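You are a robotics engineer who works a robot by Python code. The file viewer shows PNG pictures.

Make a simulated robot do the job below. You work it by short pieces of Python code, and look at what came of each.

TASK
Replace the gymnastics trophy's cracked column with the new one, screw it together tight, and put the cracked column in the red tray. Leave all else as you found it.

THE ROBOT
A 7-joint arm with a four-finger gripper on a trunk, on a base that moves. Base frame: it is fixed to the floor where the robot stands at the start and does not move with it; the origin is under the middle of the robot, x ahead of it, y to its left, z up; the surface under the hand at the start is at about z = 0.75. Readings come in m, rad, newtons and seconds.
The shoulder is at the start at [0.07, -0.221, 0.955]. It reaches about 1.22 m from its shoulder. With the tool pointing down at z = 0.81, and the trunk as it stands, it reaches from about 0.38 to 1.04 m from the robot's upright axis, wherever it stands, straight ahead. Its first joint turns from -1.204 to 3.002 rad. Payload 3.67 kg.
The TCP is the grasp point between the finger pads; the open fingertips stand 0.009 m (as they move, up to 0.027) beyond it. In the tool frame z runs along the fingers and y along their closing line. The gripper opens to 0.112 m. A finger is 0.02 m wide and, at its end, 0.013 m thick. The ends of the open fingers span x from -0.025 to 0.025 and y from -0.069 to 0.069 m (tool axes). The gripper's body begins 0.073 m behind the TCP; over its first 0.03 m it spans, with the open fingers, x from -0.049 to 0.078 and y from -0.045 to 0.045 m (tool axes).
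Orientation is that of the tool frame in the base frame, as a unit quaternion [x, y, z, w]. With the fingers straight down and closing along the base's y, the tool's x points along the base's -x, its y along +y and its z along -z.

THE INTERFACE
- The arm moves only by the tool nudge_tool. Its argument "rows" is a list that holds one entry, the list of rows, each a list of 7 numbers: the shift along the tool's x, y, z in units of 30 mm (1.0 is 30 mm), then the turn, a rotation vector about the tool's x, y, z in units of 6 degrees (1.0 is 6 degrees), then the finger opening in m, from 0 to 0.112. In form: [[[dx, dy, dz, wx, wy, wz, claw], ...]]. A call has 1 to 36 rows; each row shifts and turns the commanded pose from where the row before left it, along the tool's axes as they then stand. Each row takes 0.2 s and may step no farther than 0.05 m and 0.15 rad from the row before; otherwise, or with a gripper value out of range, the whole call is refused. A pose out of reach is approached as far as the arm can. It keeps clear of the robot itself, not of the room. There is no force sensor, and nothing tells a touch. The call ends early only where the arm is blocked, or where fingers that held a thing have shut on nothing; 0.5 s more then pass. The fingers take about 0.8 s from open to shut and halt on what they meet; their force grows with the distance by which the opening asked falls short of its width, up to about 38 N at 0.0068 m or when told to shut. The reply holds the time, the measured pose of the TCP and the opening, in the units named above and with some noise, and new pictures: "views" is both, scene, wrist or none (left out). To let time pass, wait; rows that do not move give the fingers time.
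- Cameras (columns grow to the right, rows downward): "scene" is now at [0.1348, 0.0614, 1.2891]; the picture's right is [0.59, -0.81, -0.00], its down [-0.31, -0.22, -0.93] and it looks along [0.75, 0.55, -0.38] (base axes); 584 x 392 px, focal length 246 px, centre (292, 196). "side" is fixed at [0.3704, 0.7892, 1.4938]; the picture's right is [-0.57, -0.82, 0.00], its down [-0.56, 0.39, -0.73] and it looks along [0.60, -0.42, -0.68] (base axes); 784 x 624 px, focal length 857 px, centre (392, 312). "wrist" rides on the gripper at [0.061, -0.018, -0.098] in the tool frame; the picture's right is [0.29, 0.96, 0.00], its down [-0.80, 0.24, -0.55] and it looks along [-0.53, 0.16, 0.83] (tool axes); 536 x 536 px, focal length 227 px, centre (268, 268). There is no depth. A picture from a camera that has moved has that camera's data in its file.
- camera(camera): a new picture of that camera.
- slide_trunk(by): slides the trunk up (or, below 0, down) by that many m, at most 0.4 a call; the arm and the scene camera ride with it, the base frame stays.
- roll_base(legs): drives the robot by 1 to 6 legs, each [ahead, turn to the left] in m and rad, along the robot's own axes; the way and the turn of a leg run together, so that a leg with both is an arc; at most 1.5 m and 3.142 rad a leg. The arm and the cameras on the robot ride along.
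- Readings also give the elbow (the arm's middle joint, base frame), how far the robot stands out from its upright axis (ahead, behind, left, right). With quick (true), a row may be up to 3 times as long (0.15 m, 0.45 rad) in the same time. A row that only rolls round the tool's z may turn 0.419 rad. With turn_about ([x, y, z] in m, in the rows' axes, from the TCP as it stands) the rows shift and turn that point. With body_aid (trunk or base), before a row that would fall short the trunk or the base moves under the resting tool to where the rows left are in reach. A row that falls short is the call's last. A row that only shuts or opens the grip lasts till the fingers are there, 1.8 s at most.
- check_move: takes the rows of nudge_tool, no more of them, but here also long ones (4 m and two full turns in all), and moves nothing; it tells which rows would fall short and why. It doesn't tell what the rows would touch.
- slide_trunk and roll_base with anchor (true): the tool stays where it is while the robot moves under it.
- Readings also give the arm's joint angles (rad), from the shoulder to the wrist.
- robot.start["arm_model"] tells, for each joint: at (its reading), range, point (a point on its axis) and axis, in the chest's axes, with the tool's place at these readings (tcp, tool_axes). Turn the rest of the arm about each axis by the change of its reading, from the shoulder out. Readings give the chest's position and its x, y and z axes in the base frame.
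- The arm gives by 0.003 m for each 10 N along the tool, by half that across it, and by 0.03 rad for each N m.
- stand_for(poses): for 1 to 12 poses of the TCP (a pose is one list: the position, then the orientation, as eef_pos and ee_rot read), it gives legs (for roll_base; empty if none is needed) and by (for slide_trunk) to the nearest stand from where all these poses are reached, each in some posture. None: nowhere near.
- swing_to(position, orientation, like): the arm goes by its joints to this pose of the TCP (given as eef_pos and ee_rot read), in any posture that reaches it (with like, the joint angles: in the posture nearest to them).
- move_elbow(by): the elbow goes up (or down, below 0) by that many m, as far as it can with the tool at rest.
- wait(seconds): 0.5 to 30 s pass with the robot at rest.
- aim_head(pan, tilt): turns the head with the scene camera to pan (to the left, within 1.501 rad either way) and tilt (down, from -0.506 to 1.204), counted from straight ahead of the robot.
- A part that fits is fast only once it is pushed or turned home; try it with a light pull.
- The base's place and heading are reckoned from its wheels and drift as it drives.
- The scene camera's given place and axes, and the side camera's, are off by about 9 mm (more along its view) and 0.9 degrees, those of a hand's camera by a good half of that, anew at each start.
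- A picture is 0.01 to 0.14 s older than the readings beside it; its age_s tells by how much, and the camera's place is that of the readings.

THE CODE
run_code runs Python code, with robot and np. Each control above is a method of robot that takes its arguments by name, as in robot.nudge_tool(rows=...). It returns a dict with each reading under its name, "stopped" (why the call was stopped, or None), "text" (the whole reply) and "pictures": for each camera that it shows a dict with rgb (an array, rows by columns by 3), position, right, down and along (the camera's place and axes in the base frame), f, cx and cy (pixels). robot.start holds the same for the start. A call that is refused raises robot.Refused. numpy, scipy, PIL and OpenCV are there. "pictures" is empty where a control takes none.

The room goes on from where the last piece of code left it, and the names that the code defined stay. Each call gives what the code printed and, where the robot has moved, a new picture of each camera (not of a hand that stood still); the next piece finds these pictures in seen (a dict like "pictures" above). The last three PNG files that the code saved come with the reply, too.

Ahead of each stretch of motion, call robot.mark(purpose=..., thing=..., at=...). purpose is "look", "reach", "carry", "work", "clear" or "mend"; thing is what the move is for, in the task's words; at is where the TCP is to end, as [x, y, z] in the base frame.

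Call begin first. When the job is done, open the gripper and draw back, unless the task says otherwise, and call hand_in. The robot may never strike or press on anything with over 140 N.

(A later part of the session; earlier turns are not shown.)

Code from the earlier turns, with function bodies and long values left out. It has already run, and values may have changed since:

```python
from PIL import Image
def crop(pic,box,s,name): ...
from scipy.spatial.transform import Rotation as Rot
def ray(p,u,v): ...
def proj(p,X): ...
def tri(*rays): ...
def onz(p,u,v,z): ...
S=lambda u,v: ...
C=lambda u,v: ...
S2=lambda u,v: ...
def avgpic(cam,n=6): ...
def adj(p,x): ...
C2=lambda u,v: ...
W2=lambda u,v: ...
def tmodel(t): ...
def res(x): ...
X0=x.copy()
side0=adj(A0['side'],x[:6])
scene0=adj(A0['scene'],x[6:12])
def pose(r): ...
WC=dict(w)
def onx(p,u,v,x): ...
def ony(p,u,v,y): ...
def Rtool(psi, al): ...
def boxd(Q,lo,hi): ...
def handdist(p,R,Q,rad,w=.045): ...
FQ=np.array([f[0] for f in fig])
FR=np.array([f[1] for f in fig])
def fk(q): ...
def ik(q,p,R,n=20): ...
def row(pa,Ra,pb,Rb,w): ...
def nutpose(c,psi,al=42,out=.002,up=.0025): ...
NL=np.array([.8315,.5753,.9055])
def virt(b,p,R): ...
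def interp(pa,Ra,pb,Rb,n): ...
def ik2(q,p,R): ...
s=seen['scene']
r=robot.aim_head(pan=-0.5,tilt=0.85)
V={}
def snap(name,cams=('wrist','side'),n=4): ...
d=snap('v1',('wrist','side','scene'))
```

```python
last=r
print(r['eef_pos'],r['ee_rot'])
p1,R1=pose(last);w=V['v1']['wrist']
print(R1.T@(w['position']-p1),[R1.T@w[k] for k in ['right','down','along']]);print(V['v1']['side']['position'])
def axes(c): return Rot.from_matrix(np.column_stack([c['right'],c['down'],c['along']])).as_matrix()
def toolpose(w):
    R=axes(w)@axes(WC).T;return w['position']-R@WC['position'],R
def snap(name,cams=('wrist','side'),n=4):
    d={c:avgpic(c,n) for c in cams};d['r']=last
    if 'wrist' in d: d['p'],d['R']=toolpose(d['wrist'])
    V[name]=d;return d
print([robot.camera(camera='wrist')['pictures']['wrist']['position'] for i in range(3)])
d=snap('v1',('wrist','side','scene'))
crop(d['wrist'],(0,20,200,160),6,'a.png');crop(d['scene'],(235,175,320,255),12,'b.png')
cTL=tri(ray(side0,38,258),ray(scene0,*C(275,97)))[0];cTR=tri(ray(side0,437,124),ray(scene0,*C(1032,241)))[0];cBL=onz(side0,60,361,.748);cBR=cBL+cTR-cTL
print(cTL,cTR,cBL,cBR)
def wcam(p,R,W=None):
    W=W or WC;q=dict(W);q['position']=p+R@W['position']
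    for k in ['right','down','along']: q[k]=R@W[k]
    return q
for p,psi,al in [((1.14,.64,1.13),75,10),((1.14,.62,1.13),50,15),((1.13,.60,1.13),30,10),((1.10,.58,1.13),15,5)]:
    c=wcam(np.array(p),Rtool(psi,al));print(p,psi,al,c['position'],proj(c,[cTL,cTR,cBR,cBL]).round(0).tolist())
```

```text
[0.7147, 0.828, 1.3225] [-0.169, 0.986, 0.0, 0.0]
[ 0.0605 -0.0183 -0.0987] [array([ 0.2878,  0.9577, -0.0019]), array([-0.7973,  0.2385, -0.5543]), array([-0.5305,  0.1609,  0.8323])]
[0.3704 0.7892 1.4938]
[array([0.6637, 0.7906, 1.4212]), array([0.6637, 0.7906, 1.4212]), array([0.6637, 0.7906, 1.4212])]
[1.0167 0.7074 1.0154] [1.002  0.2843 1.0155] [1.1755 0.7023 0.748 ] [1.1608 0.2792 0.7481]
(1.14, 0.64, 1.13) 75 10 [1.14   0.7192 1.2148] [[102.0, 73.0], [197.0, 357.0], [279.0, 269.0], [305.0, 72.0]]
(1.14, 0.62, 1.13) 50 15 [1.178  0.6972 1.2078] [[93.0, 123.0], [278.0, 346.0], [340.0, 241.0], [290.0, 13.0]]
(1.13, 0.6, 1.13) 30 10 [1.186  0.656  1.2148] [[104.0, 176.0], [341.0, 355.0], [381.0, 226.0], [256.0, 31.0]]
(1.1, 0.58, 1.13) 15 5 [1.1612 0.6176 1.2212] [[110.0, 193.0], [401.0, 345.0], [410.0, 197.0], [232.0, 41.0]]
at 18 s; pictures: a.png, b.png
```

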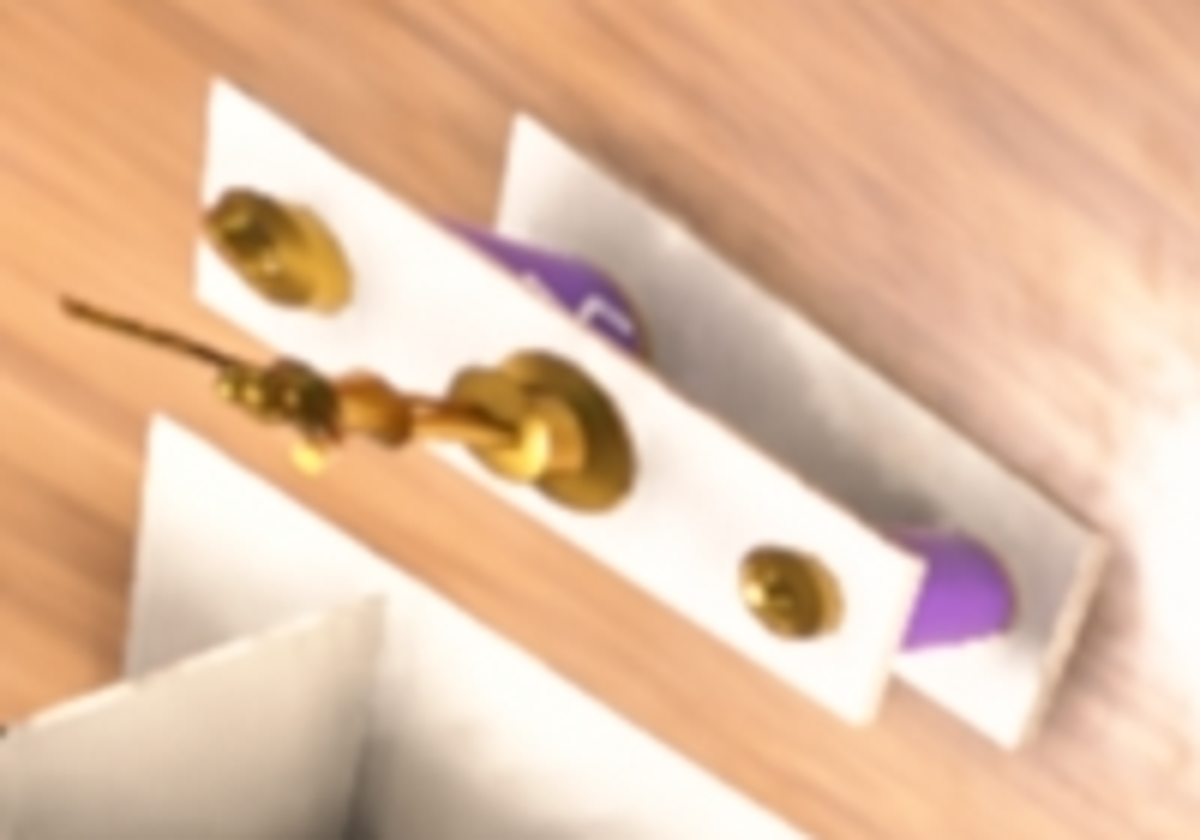

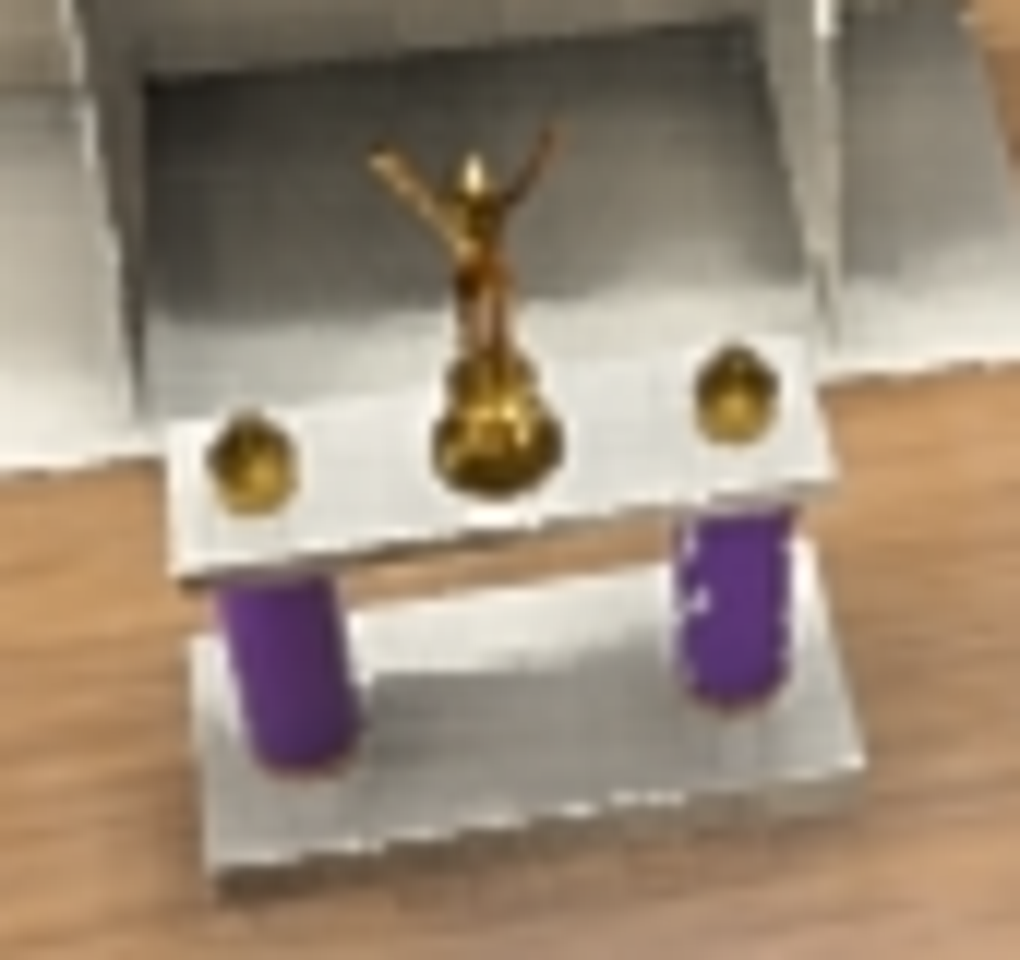

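```python
cmd=dict(p=p1.copy(),R=R1.copy(),w=.112)
LOG=[]
def rows_of(path,start=None):
    pa,Ra=(cmd['p'],cmd['R']) if start is None else start;rows=[]
    for p,R,w in path: rows.append(row(pa,Ra,p,R,w));pa,Ra=p,R
    return rows
def ease(n,k=2):
    v=np.minimum(np.minimum(np.arange(1,n+1),np.arange(n,0,-1)),k+1).astype(float);return np.cumsum(v)/v.sum()
def seg(a,b,vs=.03,vr=.12,k=2):
    pa,Ra,wa=a;pb,Rb,wb=b;pb=np.array(pb,float)
    rv=Rot.from_matrix(Ra.T@Rb).as_rotvec();need=max(np.linalg.norm(pb-pa)/vs,np.linalg.norm(rv)/vr,1e-6)
    n=1
    while np.diff(np.r_[0,ease(n,k)]).max()*need>1: n+=1
    return [(pa+(pb-pa)*s,Ra@Rot.from_rotvec(rv*s).as_matrix(),wa+(wb-wa)*s) for s in ease(n,k)]
def cur(): return cmd['p'],cmd['R'],cmd['w']
def check(path):
    if len(path)>36: path=[path[i] for i in np.unique(np.linspace(0,len(path)-1,36).round().astype(int))]
    return robot.check_move(rows=[rows_of(path)])
def run(path,quiet=False):
    global last
    for i in range(0,len(path),36):
        ch=path[i:i+36];last=robot.nudge_tool(rows=[rows_of(ch)])
        cmd.update(p=np.array(ch[-1][0]),R=ch[-1][1],w=ch[-1][2]);p,R=pose(last)
        ep=(p-cmd['p'])*1e3;er=Rot.from_matrix(R@cmd['R'].T).as_rotvec()*1e3;LOG.append((last['clock'],dict(cmd),p,R,last['gripper_width'],last['joint angles']))
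        if not quiet: print('t',last['clock'],'p',p,'err mm',ep.round(1),'mrad',er.round(0),'w',last['gripper_width'],'q',np.round(last['joint angles'],2),'chest',last['chest position'][2])
        if last['stopped']: print(last['text']);raise RuntimeError(last['stopped'])
    return last
look=(np.array([1.13,.62,1.13]),Rtool(50,15),.112)
pth=[look,(*nutpose(NL+[0,.03,.15],40),.05)]+[(*nutpose(NL,a),.05) for a in (15,45,90,135,180,135,90,45,15,45,90,135,180,135,90,45,0)]
c=check(pth);print(c)
M0=tmodel(X0[18:34]);w=V['v1']['wrist']
for k,uv in dict(plFR=(216,76),plBR=(196,293),plFL=(920,562),plBL=(858,722),baseFRtop=(518,111),baseFLtop=(1100,535),baseBLtop=(1010,748)).items():
    print(k,(onz(w,uv[0]/6,20+uv[1]/6,M0[k][2])-M0[k])*1e3)
```

```text
{'stopped': None, 'text': 'every row is in reach', 'every row is in reach': '', 'pictures': {}}
plFR [-12.4994  13.4145   0.    ]
plBR [-11.979   14.4634   0.    ]
plFL [-18.3281  13.8912   0.    ]
plBL [-17.017   13.0656   0.    ]
baseFRtop [-12.668   12.2269   0.    ]
baseFLtop [-18.8689  11.8393   0.    ]
baseBLtop [-16.8876  12.0087   0.    ]
at 18 s; pictures: scene, wrist, side
```

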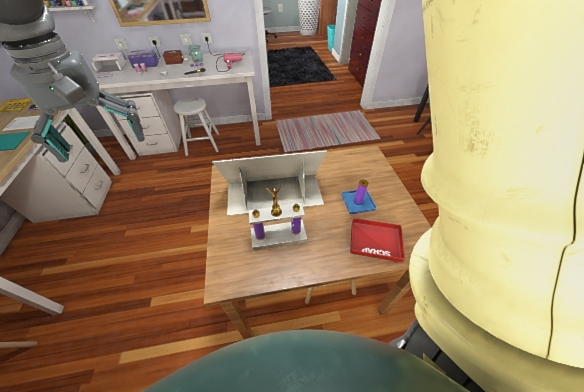

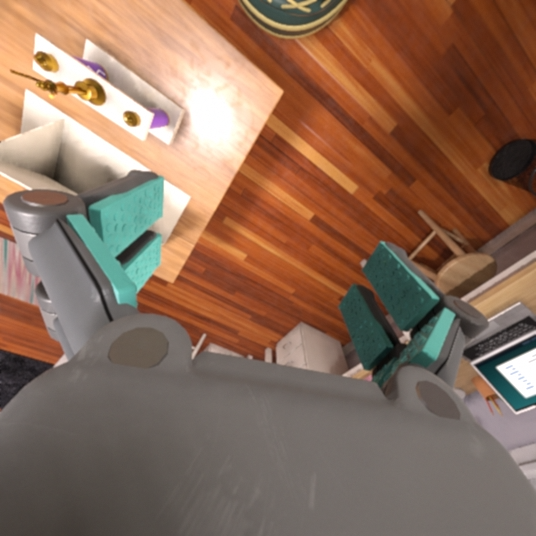

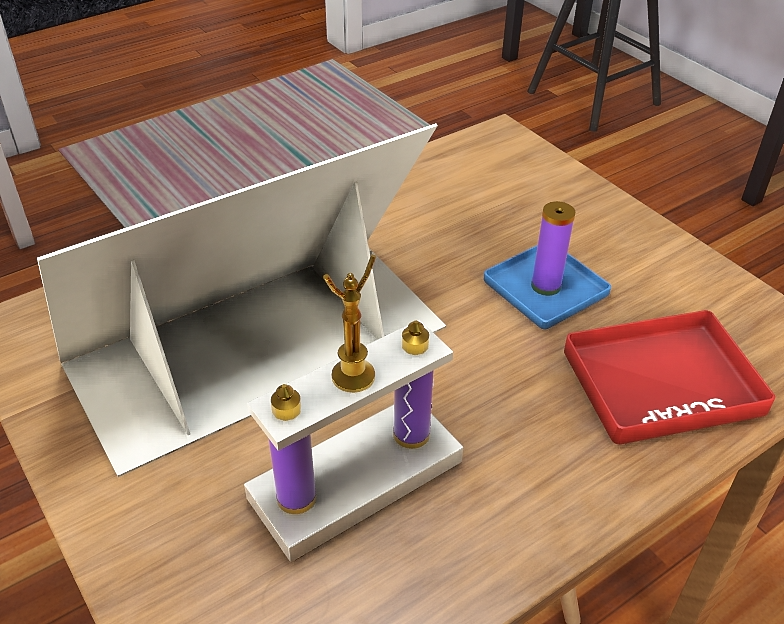

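```python
look=(np.array([1.115,.635,1.13]),Rtool(50,15),.112)
robot.mark(purpose='look',thing='card beside the gymnastics trophy',at=list(look[0]))
run(seg(cur(),look,.035,.14))
d=snap('v2');p,R=pose(last);w=d['wrist'];print(R.T@(w['position']-p),[R.T@w[k] for k in ['right','down','along']])
crop(d['wrist'],(60,0,380,370),3.5,'a.png')
```

```text
t 23.0 p [1.1117 0.6352 1.131 ] err mm [-3.3  0.2  1. ] mrad [-2.  0. -2.] w 0.1121 q [ 2.05 -0.16 -0.28  0.96  0.19 -1.35  2.52] chest 1.3051
[ 0.0597 -0.0178 -0.0969] [array([0.2891, 0.9573, 0.0003]), array([-0.7972,  0.2409, -0.5535]), array([-0.5299,  0.1597,  0.8329])]
at 23 s; pictures: scene, wrist, side, a.png
```

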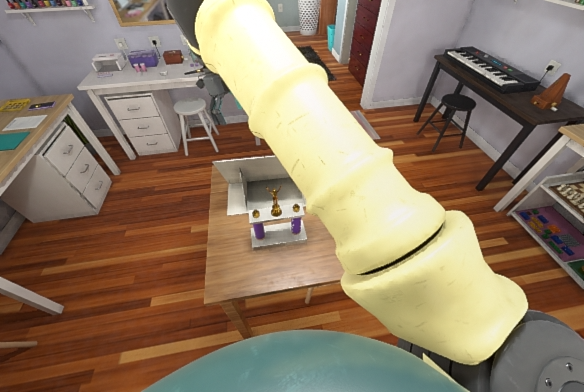

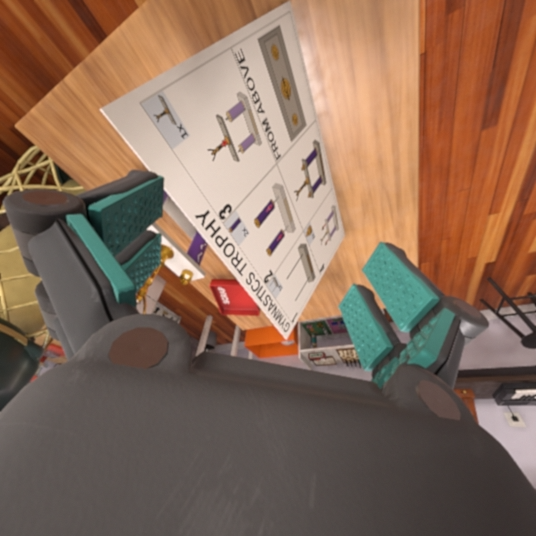

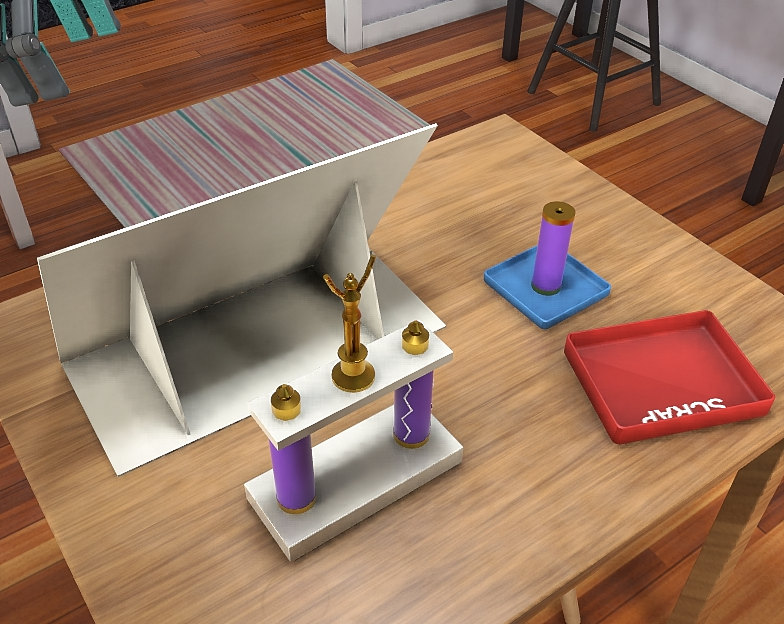

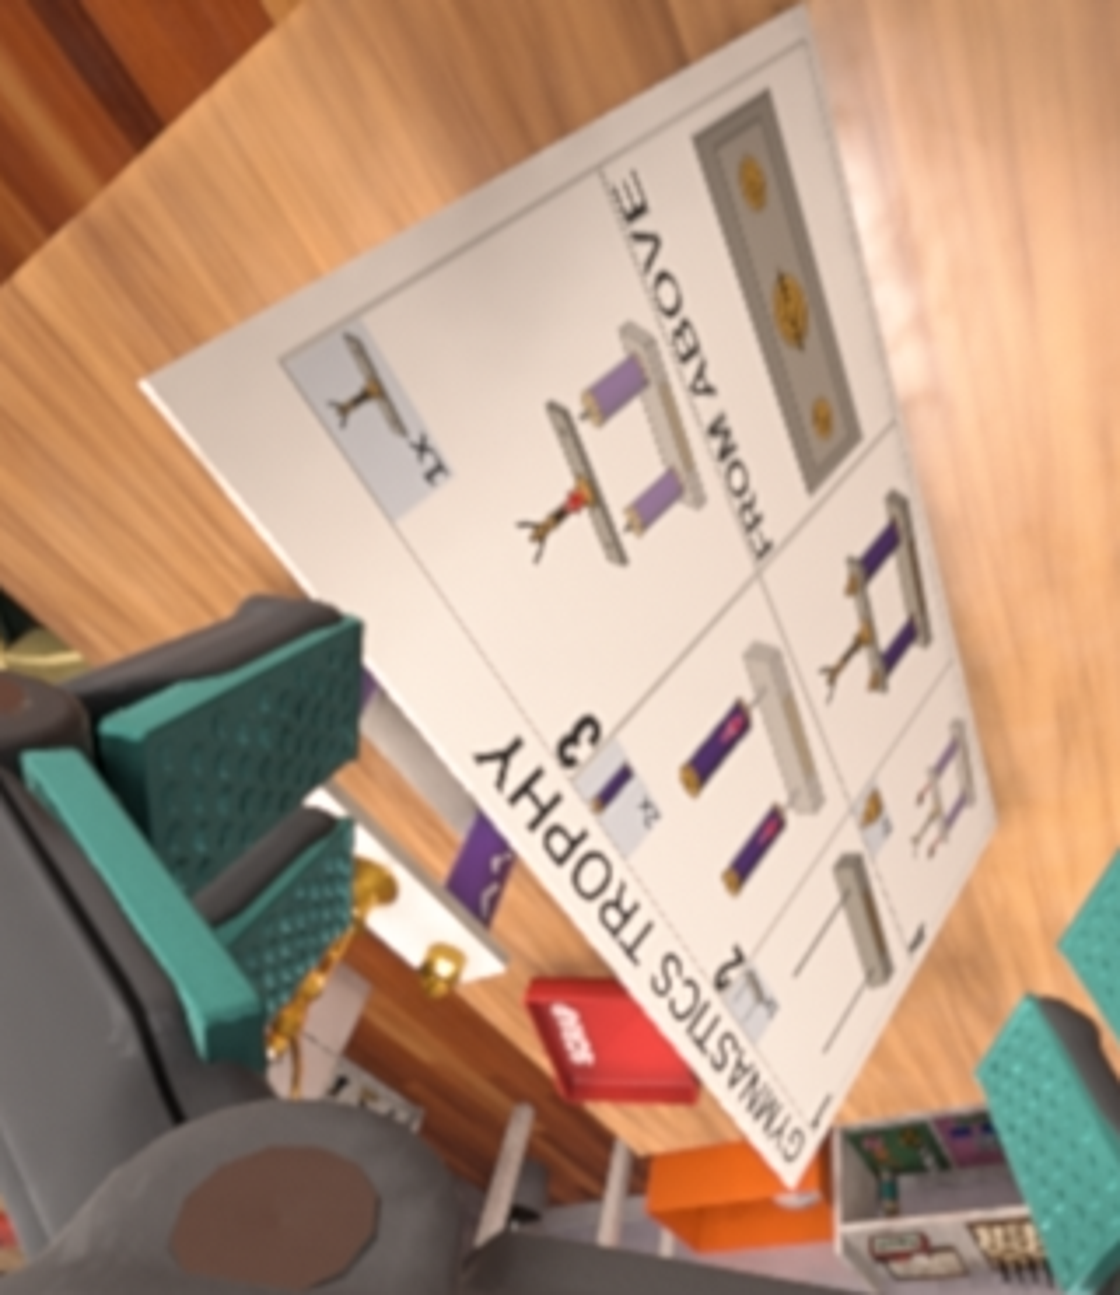

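```python
import cv2
src=np.float32([(60+793/3.5,1188/3.5),(60+140/3.5,381/3.5),(60+806/3.5,3/3.5),(60+998/3.5,825/3.5)])
H=cv2.getPerspectiveTransform(src,np.float32([(0,0),(1260,0),(1260,930),(0,930)]))
Image.fromarray(cv2.warpPerspective(V['v2']['wrist']['rgb'].astype(np.uint8),H,(1260,930),flags=cv2.INTER_CUBIC)).save('a.png')
def via(poses,vs=.03,vr=.12,blend=.35,k=2):
    # a path through poses with rounded corners
    poses=[(np.array(p,float),R,w) for p,R,w in poses]
    def mix(a,b,s): return (a[0]+(b[0]-a[0])*s,a[1]@Rot.from_rotvec(Rot.from_matrix(a[1].T@b[1]).as_rotvec()*s).as_matrix(),a[2]+(b[2]-a[2])*s)
    def dist(a,b): return max(np.linalg.norm(b[0]-a[0])/vs,Rot.from_matrix(a[1].T@b[1]).magnitude()/vr,1e-9)
    D=[poses[0]]
    for i in range(1,len(poses)-1):
        a,b,c=poses[i-1:i+2];m=blend*min(dist(a,b),dist(b,c));u=mix(b,a,m/dist(a,b));v=mix(b,c,m/dist(b,c))
        D+=[mix(mix(u,b,s),mix(b,v,s),s) for s in np.linspace(0,1,12)]
    D.append(poses[-1]);L=np.r_[0,np.cumsum([dist(a,b) for a,b in zip(D,D[1:])])];n=1
    while np.diff(np.r_[0,ease(n,k)]).max()*L[-1]>1: n+=1
    out=[]
    for s in ease(n,k)*L[-1]:
        i=min(np.searchsorted(L,s),len(L)-1);out.append(mix(D[i-1],D[i],(s-L[i-1])/(L[i]-L[i-1])))
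    return out
TC=np.array([.8165,.5185,.9055]);TY=.032
def Rz(a): return Rot.from_euler('z',a).as_matrix()
def old2new(X): return (np.array(X)-[.8315,.5048,.9055])@Rz(TY-.004).T+TC
def clear(path,deck=None):
    c,y=deck or (TC,TY)
    Q=FQ@Rz(y).T+c;K=old2new(np.linspace(cTL,cTR,60))
    return round(min(handdist(p,R,Q,FR,w) for p,R,w in path),4),round(min(handdist(p,R,K,np.zeros(60),w) for p,R,w in path),4)
NL=TC+Rz(TY)@[0,.0705,0];NR=TC-Rz(TY)@[0,.0705,0]
tgt=(*nutpose(NL+[0,.015,.075],32),.05)
pth=via([cur(),((.90,.625,1.11),Rtool(38,32),.07),tgt]);print(clear(pth),len(pth),check(pth)['text'])
assert min(clear(pth))>.02
robot.mark(purpose='reach',thing='left finial nut of the trophy',at=list(nutpose(NL,15)[0]))
run(pth)
d=snap('v3');p,R=pose(last);w=d['wrist'];print(R.T@(w['position']-p),cmd['R'].T@(w['position']-cmd['p']))
crop(d['wrist'],(0,0,536,400),2.3,'b.png')
```

```text
(np.float64(0.0059), np.float64(0.063)) 14 every row is in reach
Traceback (most recent call last):
  File "code17", line 31, in <module>
    assert min(clear(pth))>.02
           ^^^^^^^^^^^^^^^^^^^
AssertionError
at 23 s; pictures: scene, wrist, side, a.png
```

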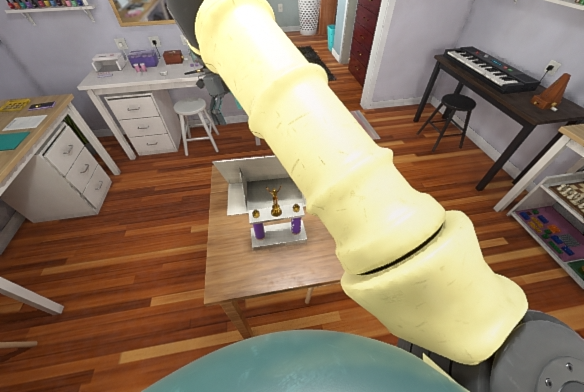

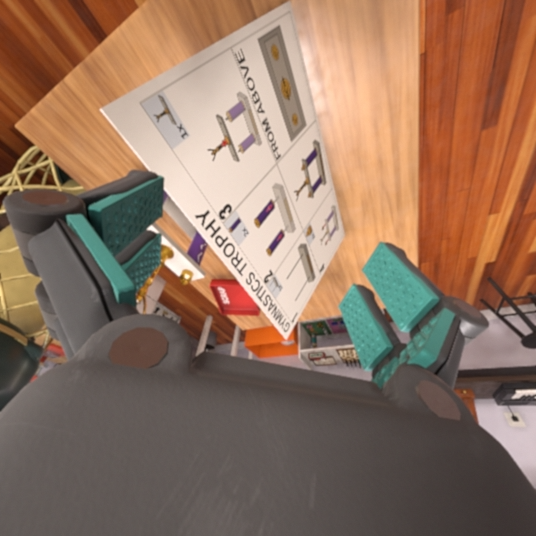

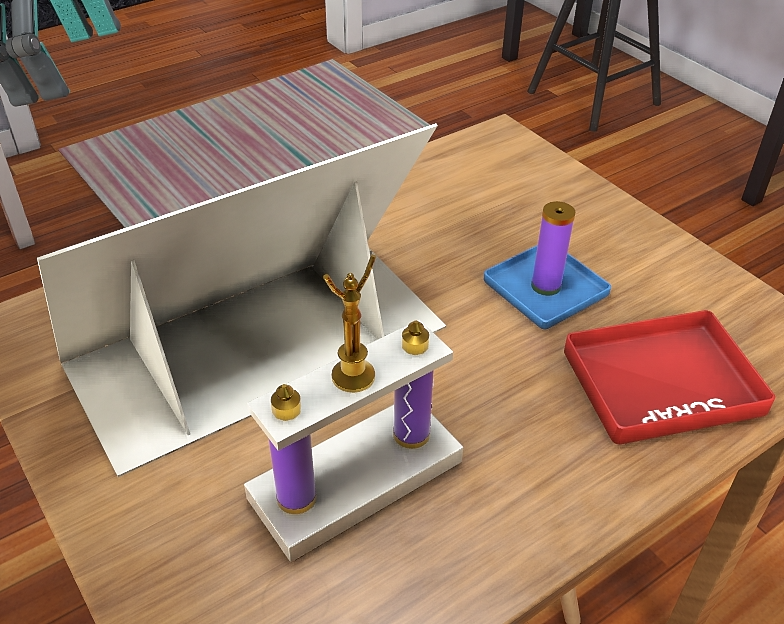

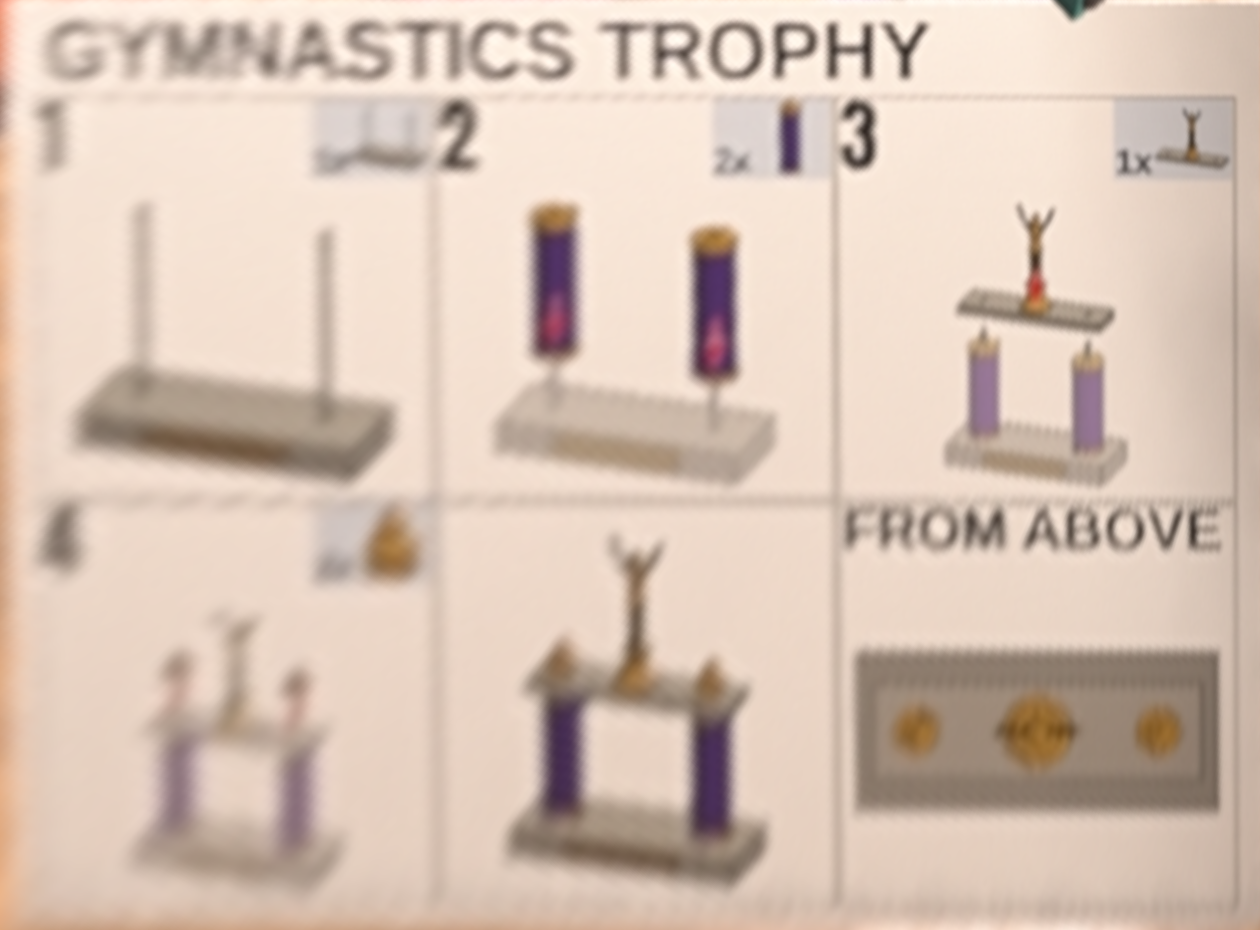

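```python
tgt=(*nutpose(NL+[0.01,.035,.065],32),.05)
pth=via([cur(),((.91,.64,1.10),Rtool(38,32),.07),tgt]);print(clear(pth),len(pth),check(pth)['text'])
assert min(clear(pth))>.02
robot.mark(purpose='reach',thing='left finial nut of the trophy',at=list(nutpose(NL,15)[0]))
run(pth)
d=snap('v3');p,R=pose(last);w=d['wrist'];print(R.T@(w['position']-p),cmd['R'].T@(w['position']-cmd['p']))
crop(d['wrist'],(0,0,536,400),2.3,'b.png')
```

```text
(np.float64(0.0294), np.float64(0.0532)) 13 every row is in reach
t 26.0 p [0.8259 0.6264 1.0083] err mm [ 0.4  1.6 -1.5] mrad [-3.  4. -4.] w 0.0501 q [ 2.14 -0.33 -0.14  1.56  0.22 -1.33  2.88] chest 1.3044
[ 0.0594 -0.0157 -0.0971] [ 0.0619 -0.0165 -0.0965]
at 26 s; pictures: scene, wrist, side, b.png
```

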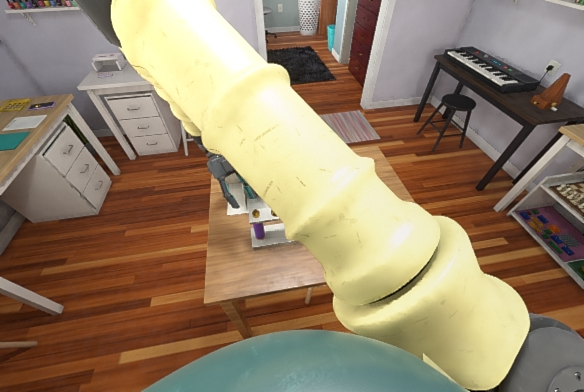

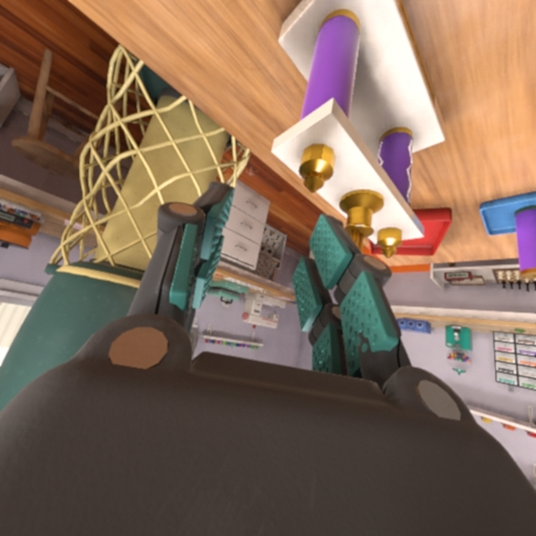

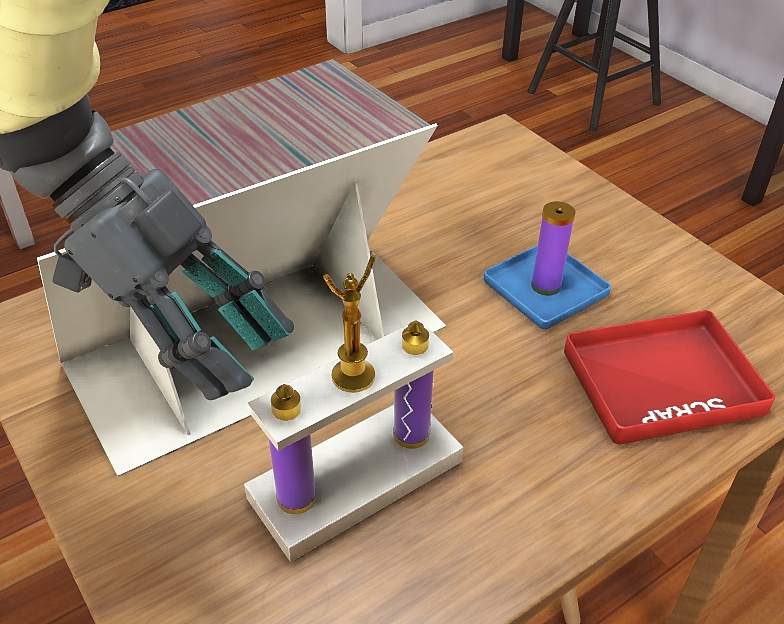

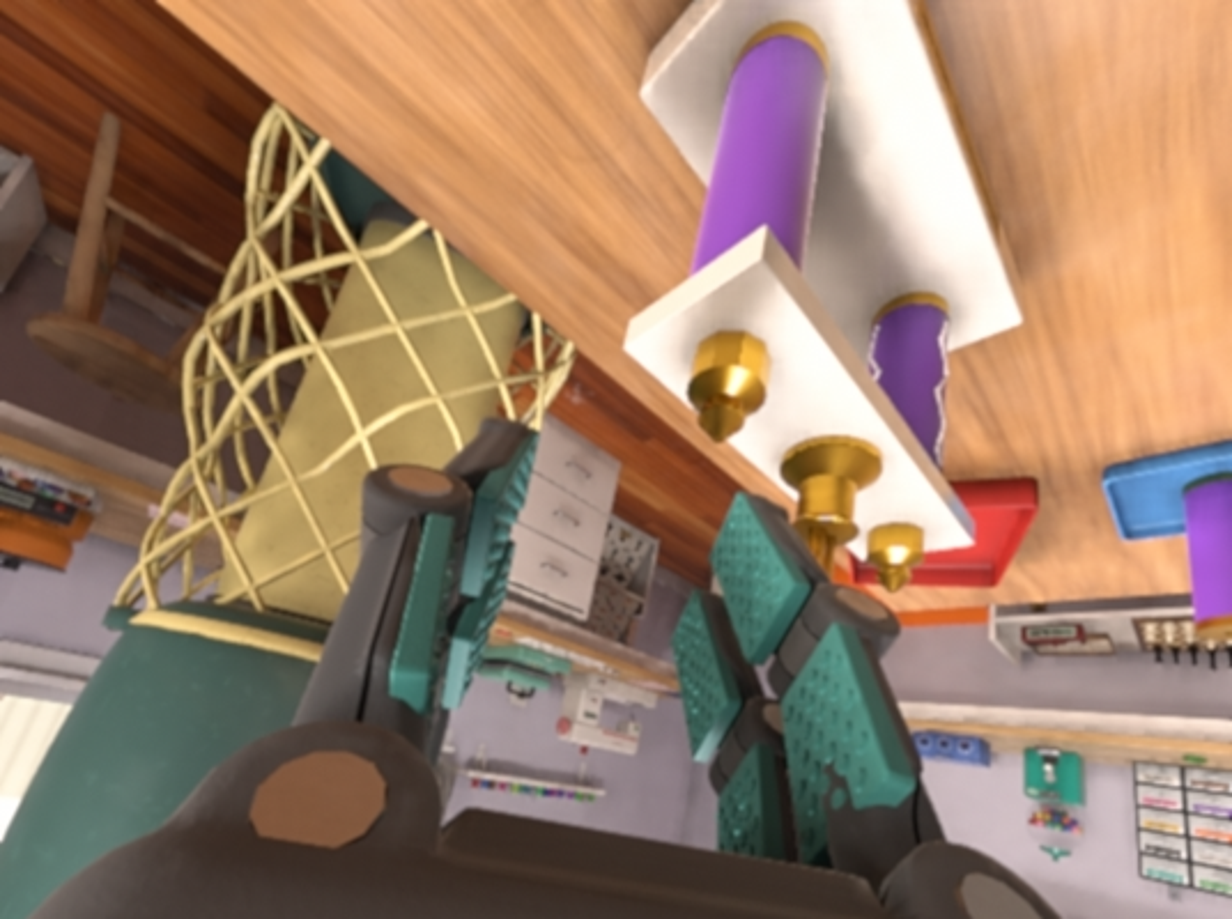

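```python
d=V['v3'];d['cmd']=dict(cmd);V['v2']['cmd']=LOG[0][1]
crop(d['wrist'],(260,90,440,270),6,'a.png');crop(d['wrist'],(185,170,365,350),6,'b.png');crop(d['side'],(160,260,310,410),7,'c.png')
```

```text
at 26 s; pictures: a.png, b.png, c.png
```

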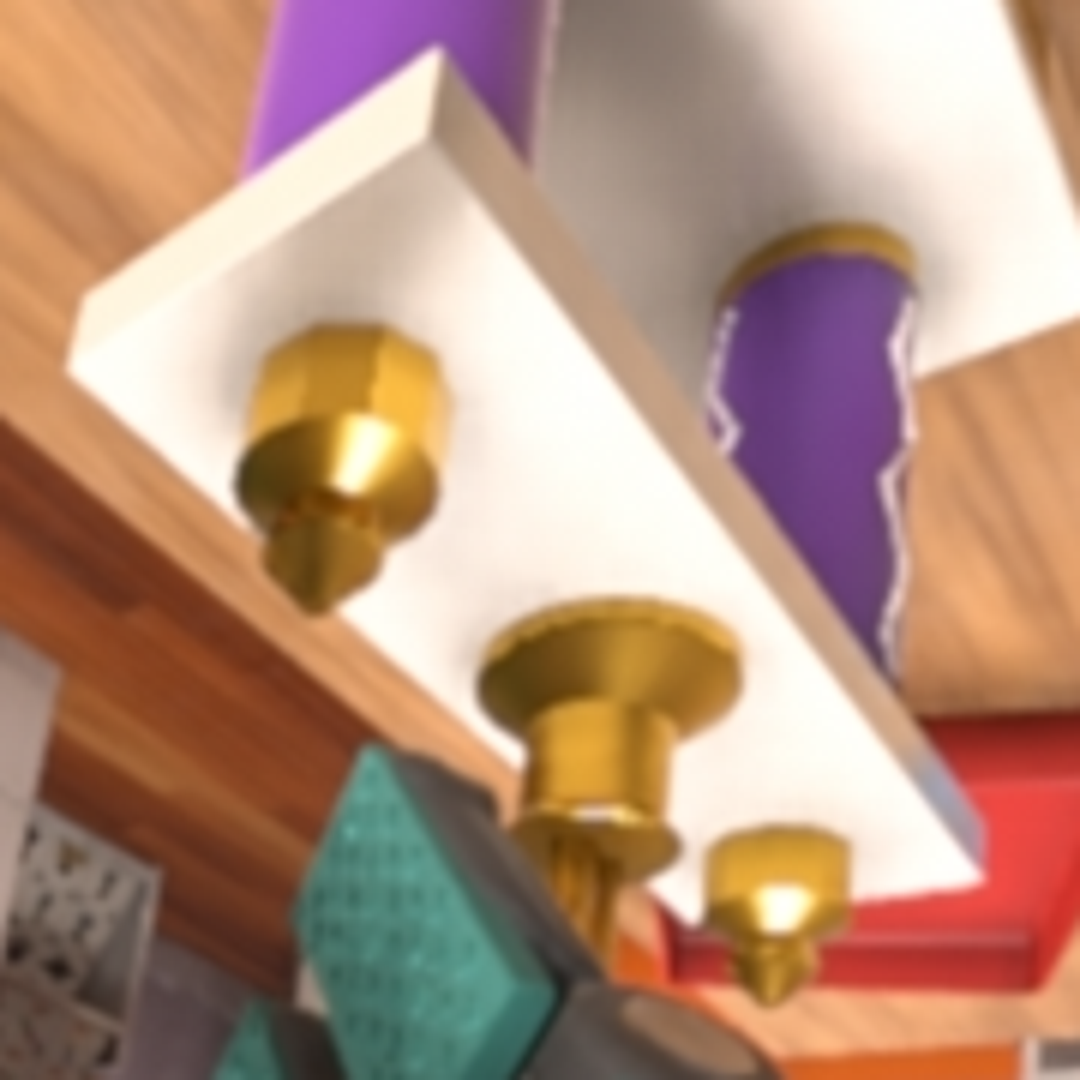

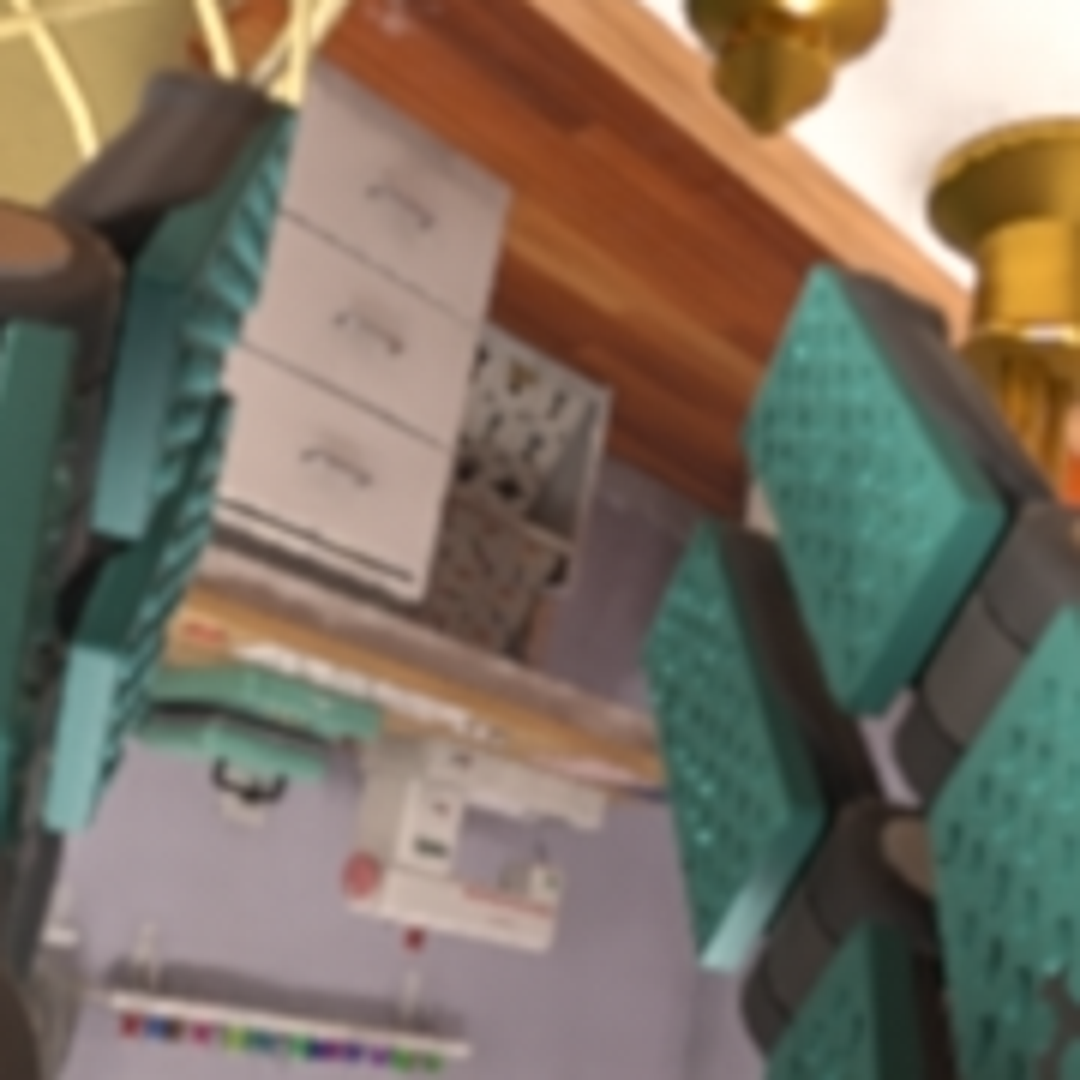

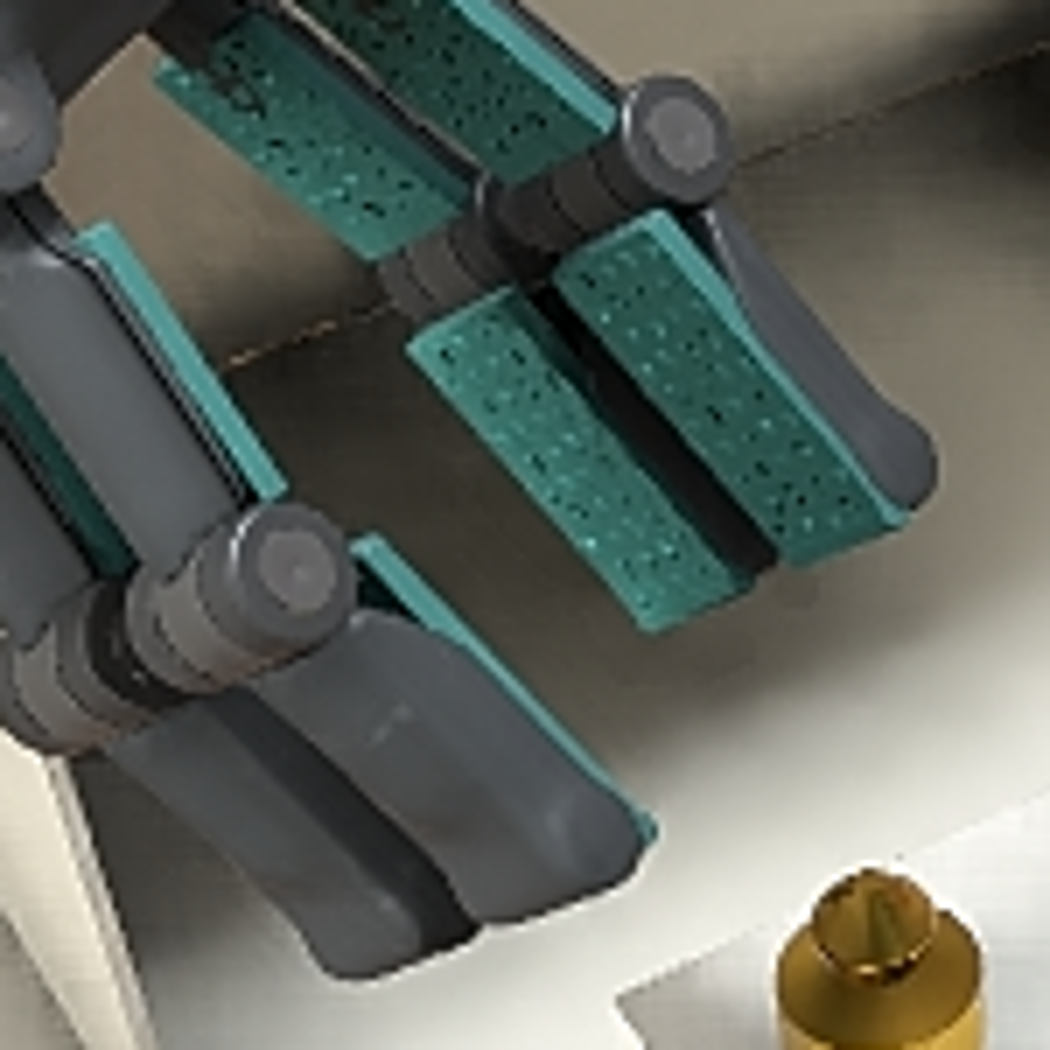

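```python
crop(V['v2']['side'],(0,0,140,120),8,'a.png');crop(V['v3']['side'],(230,240,480,570),4,'b.png');crop(V['v2']['wrist'],(70,160,470,390),3.5,'c.png')
```

```text
at 26 s; pictures: a.png, b.png, c.png
```

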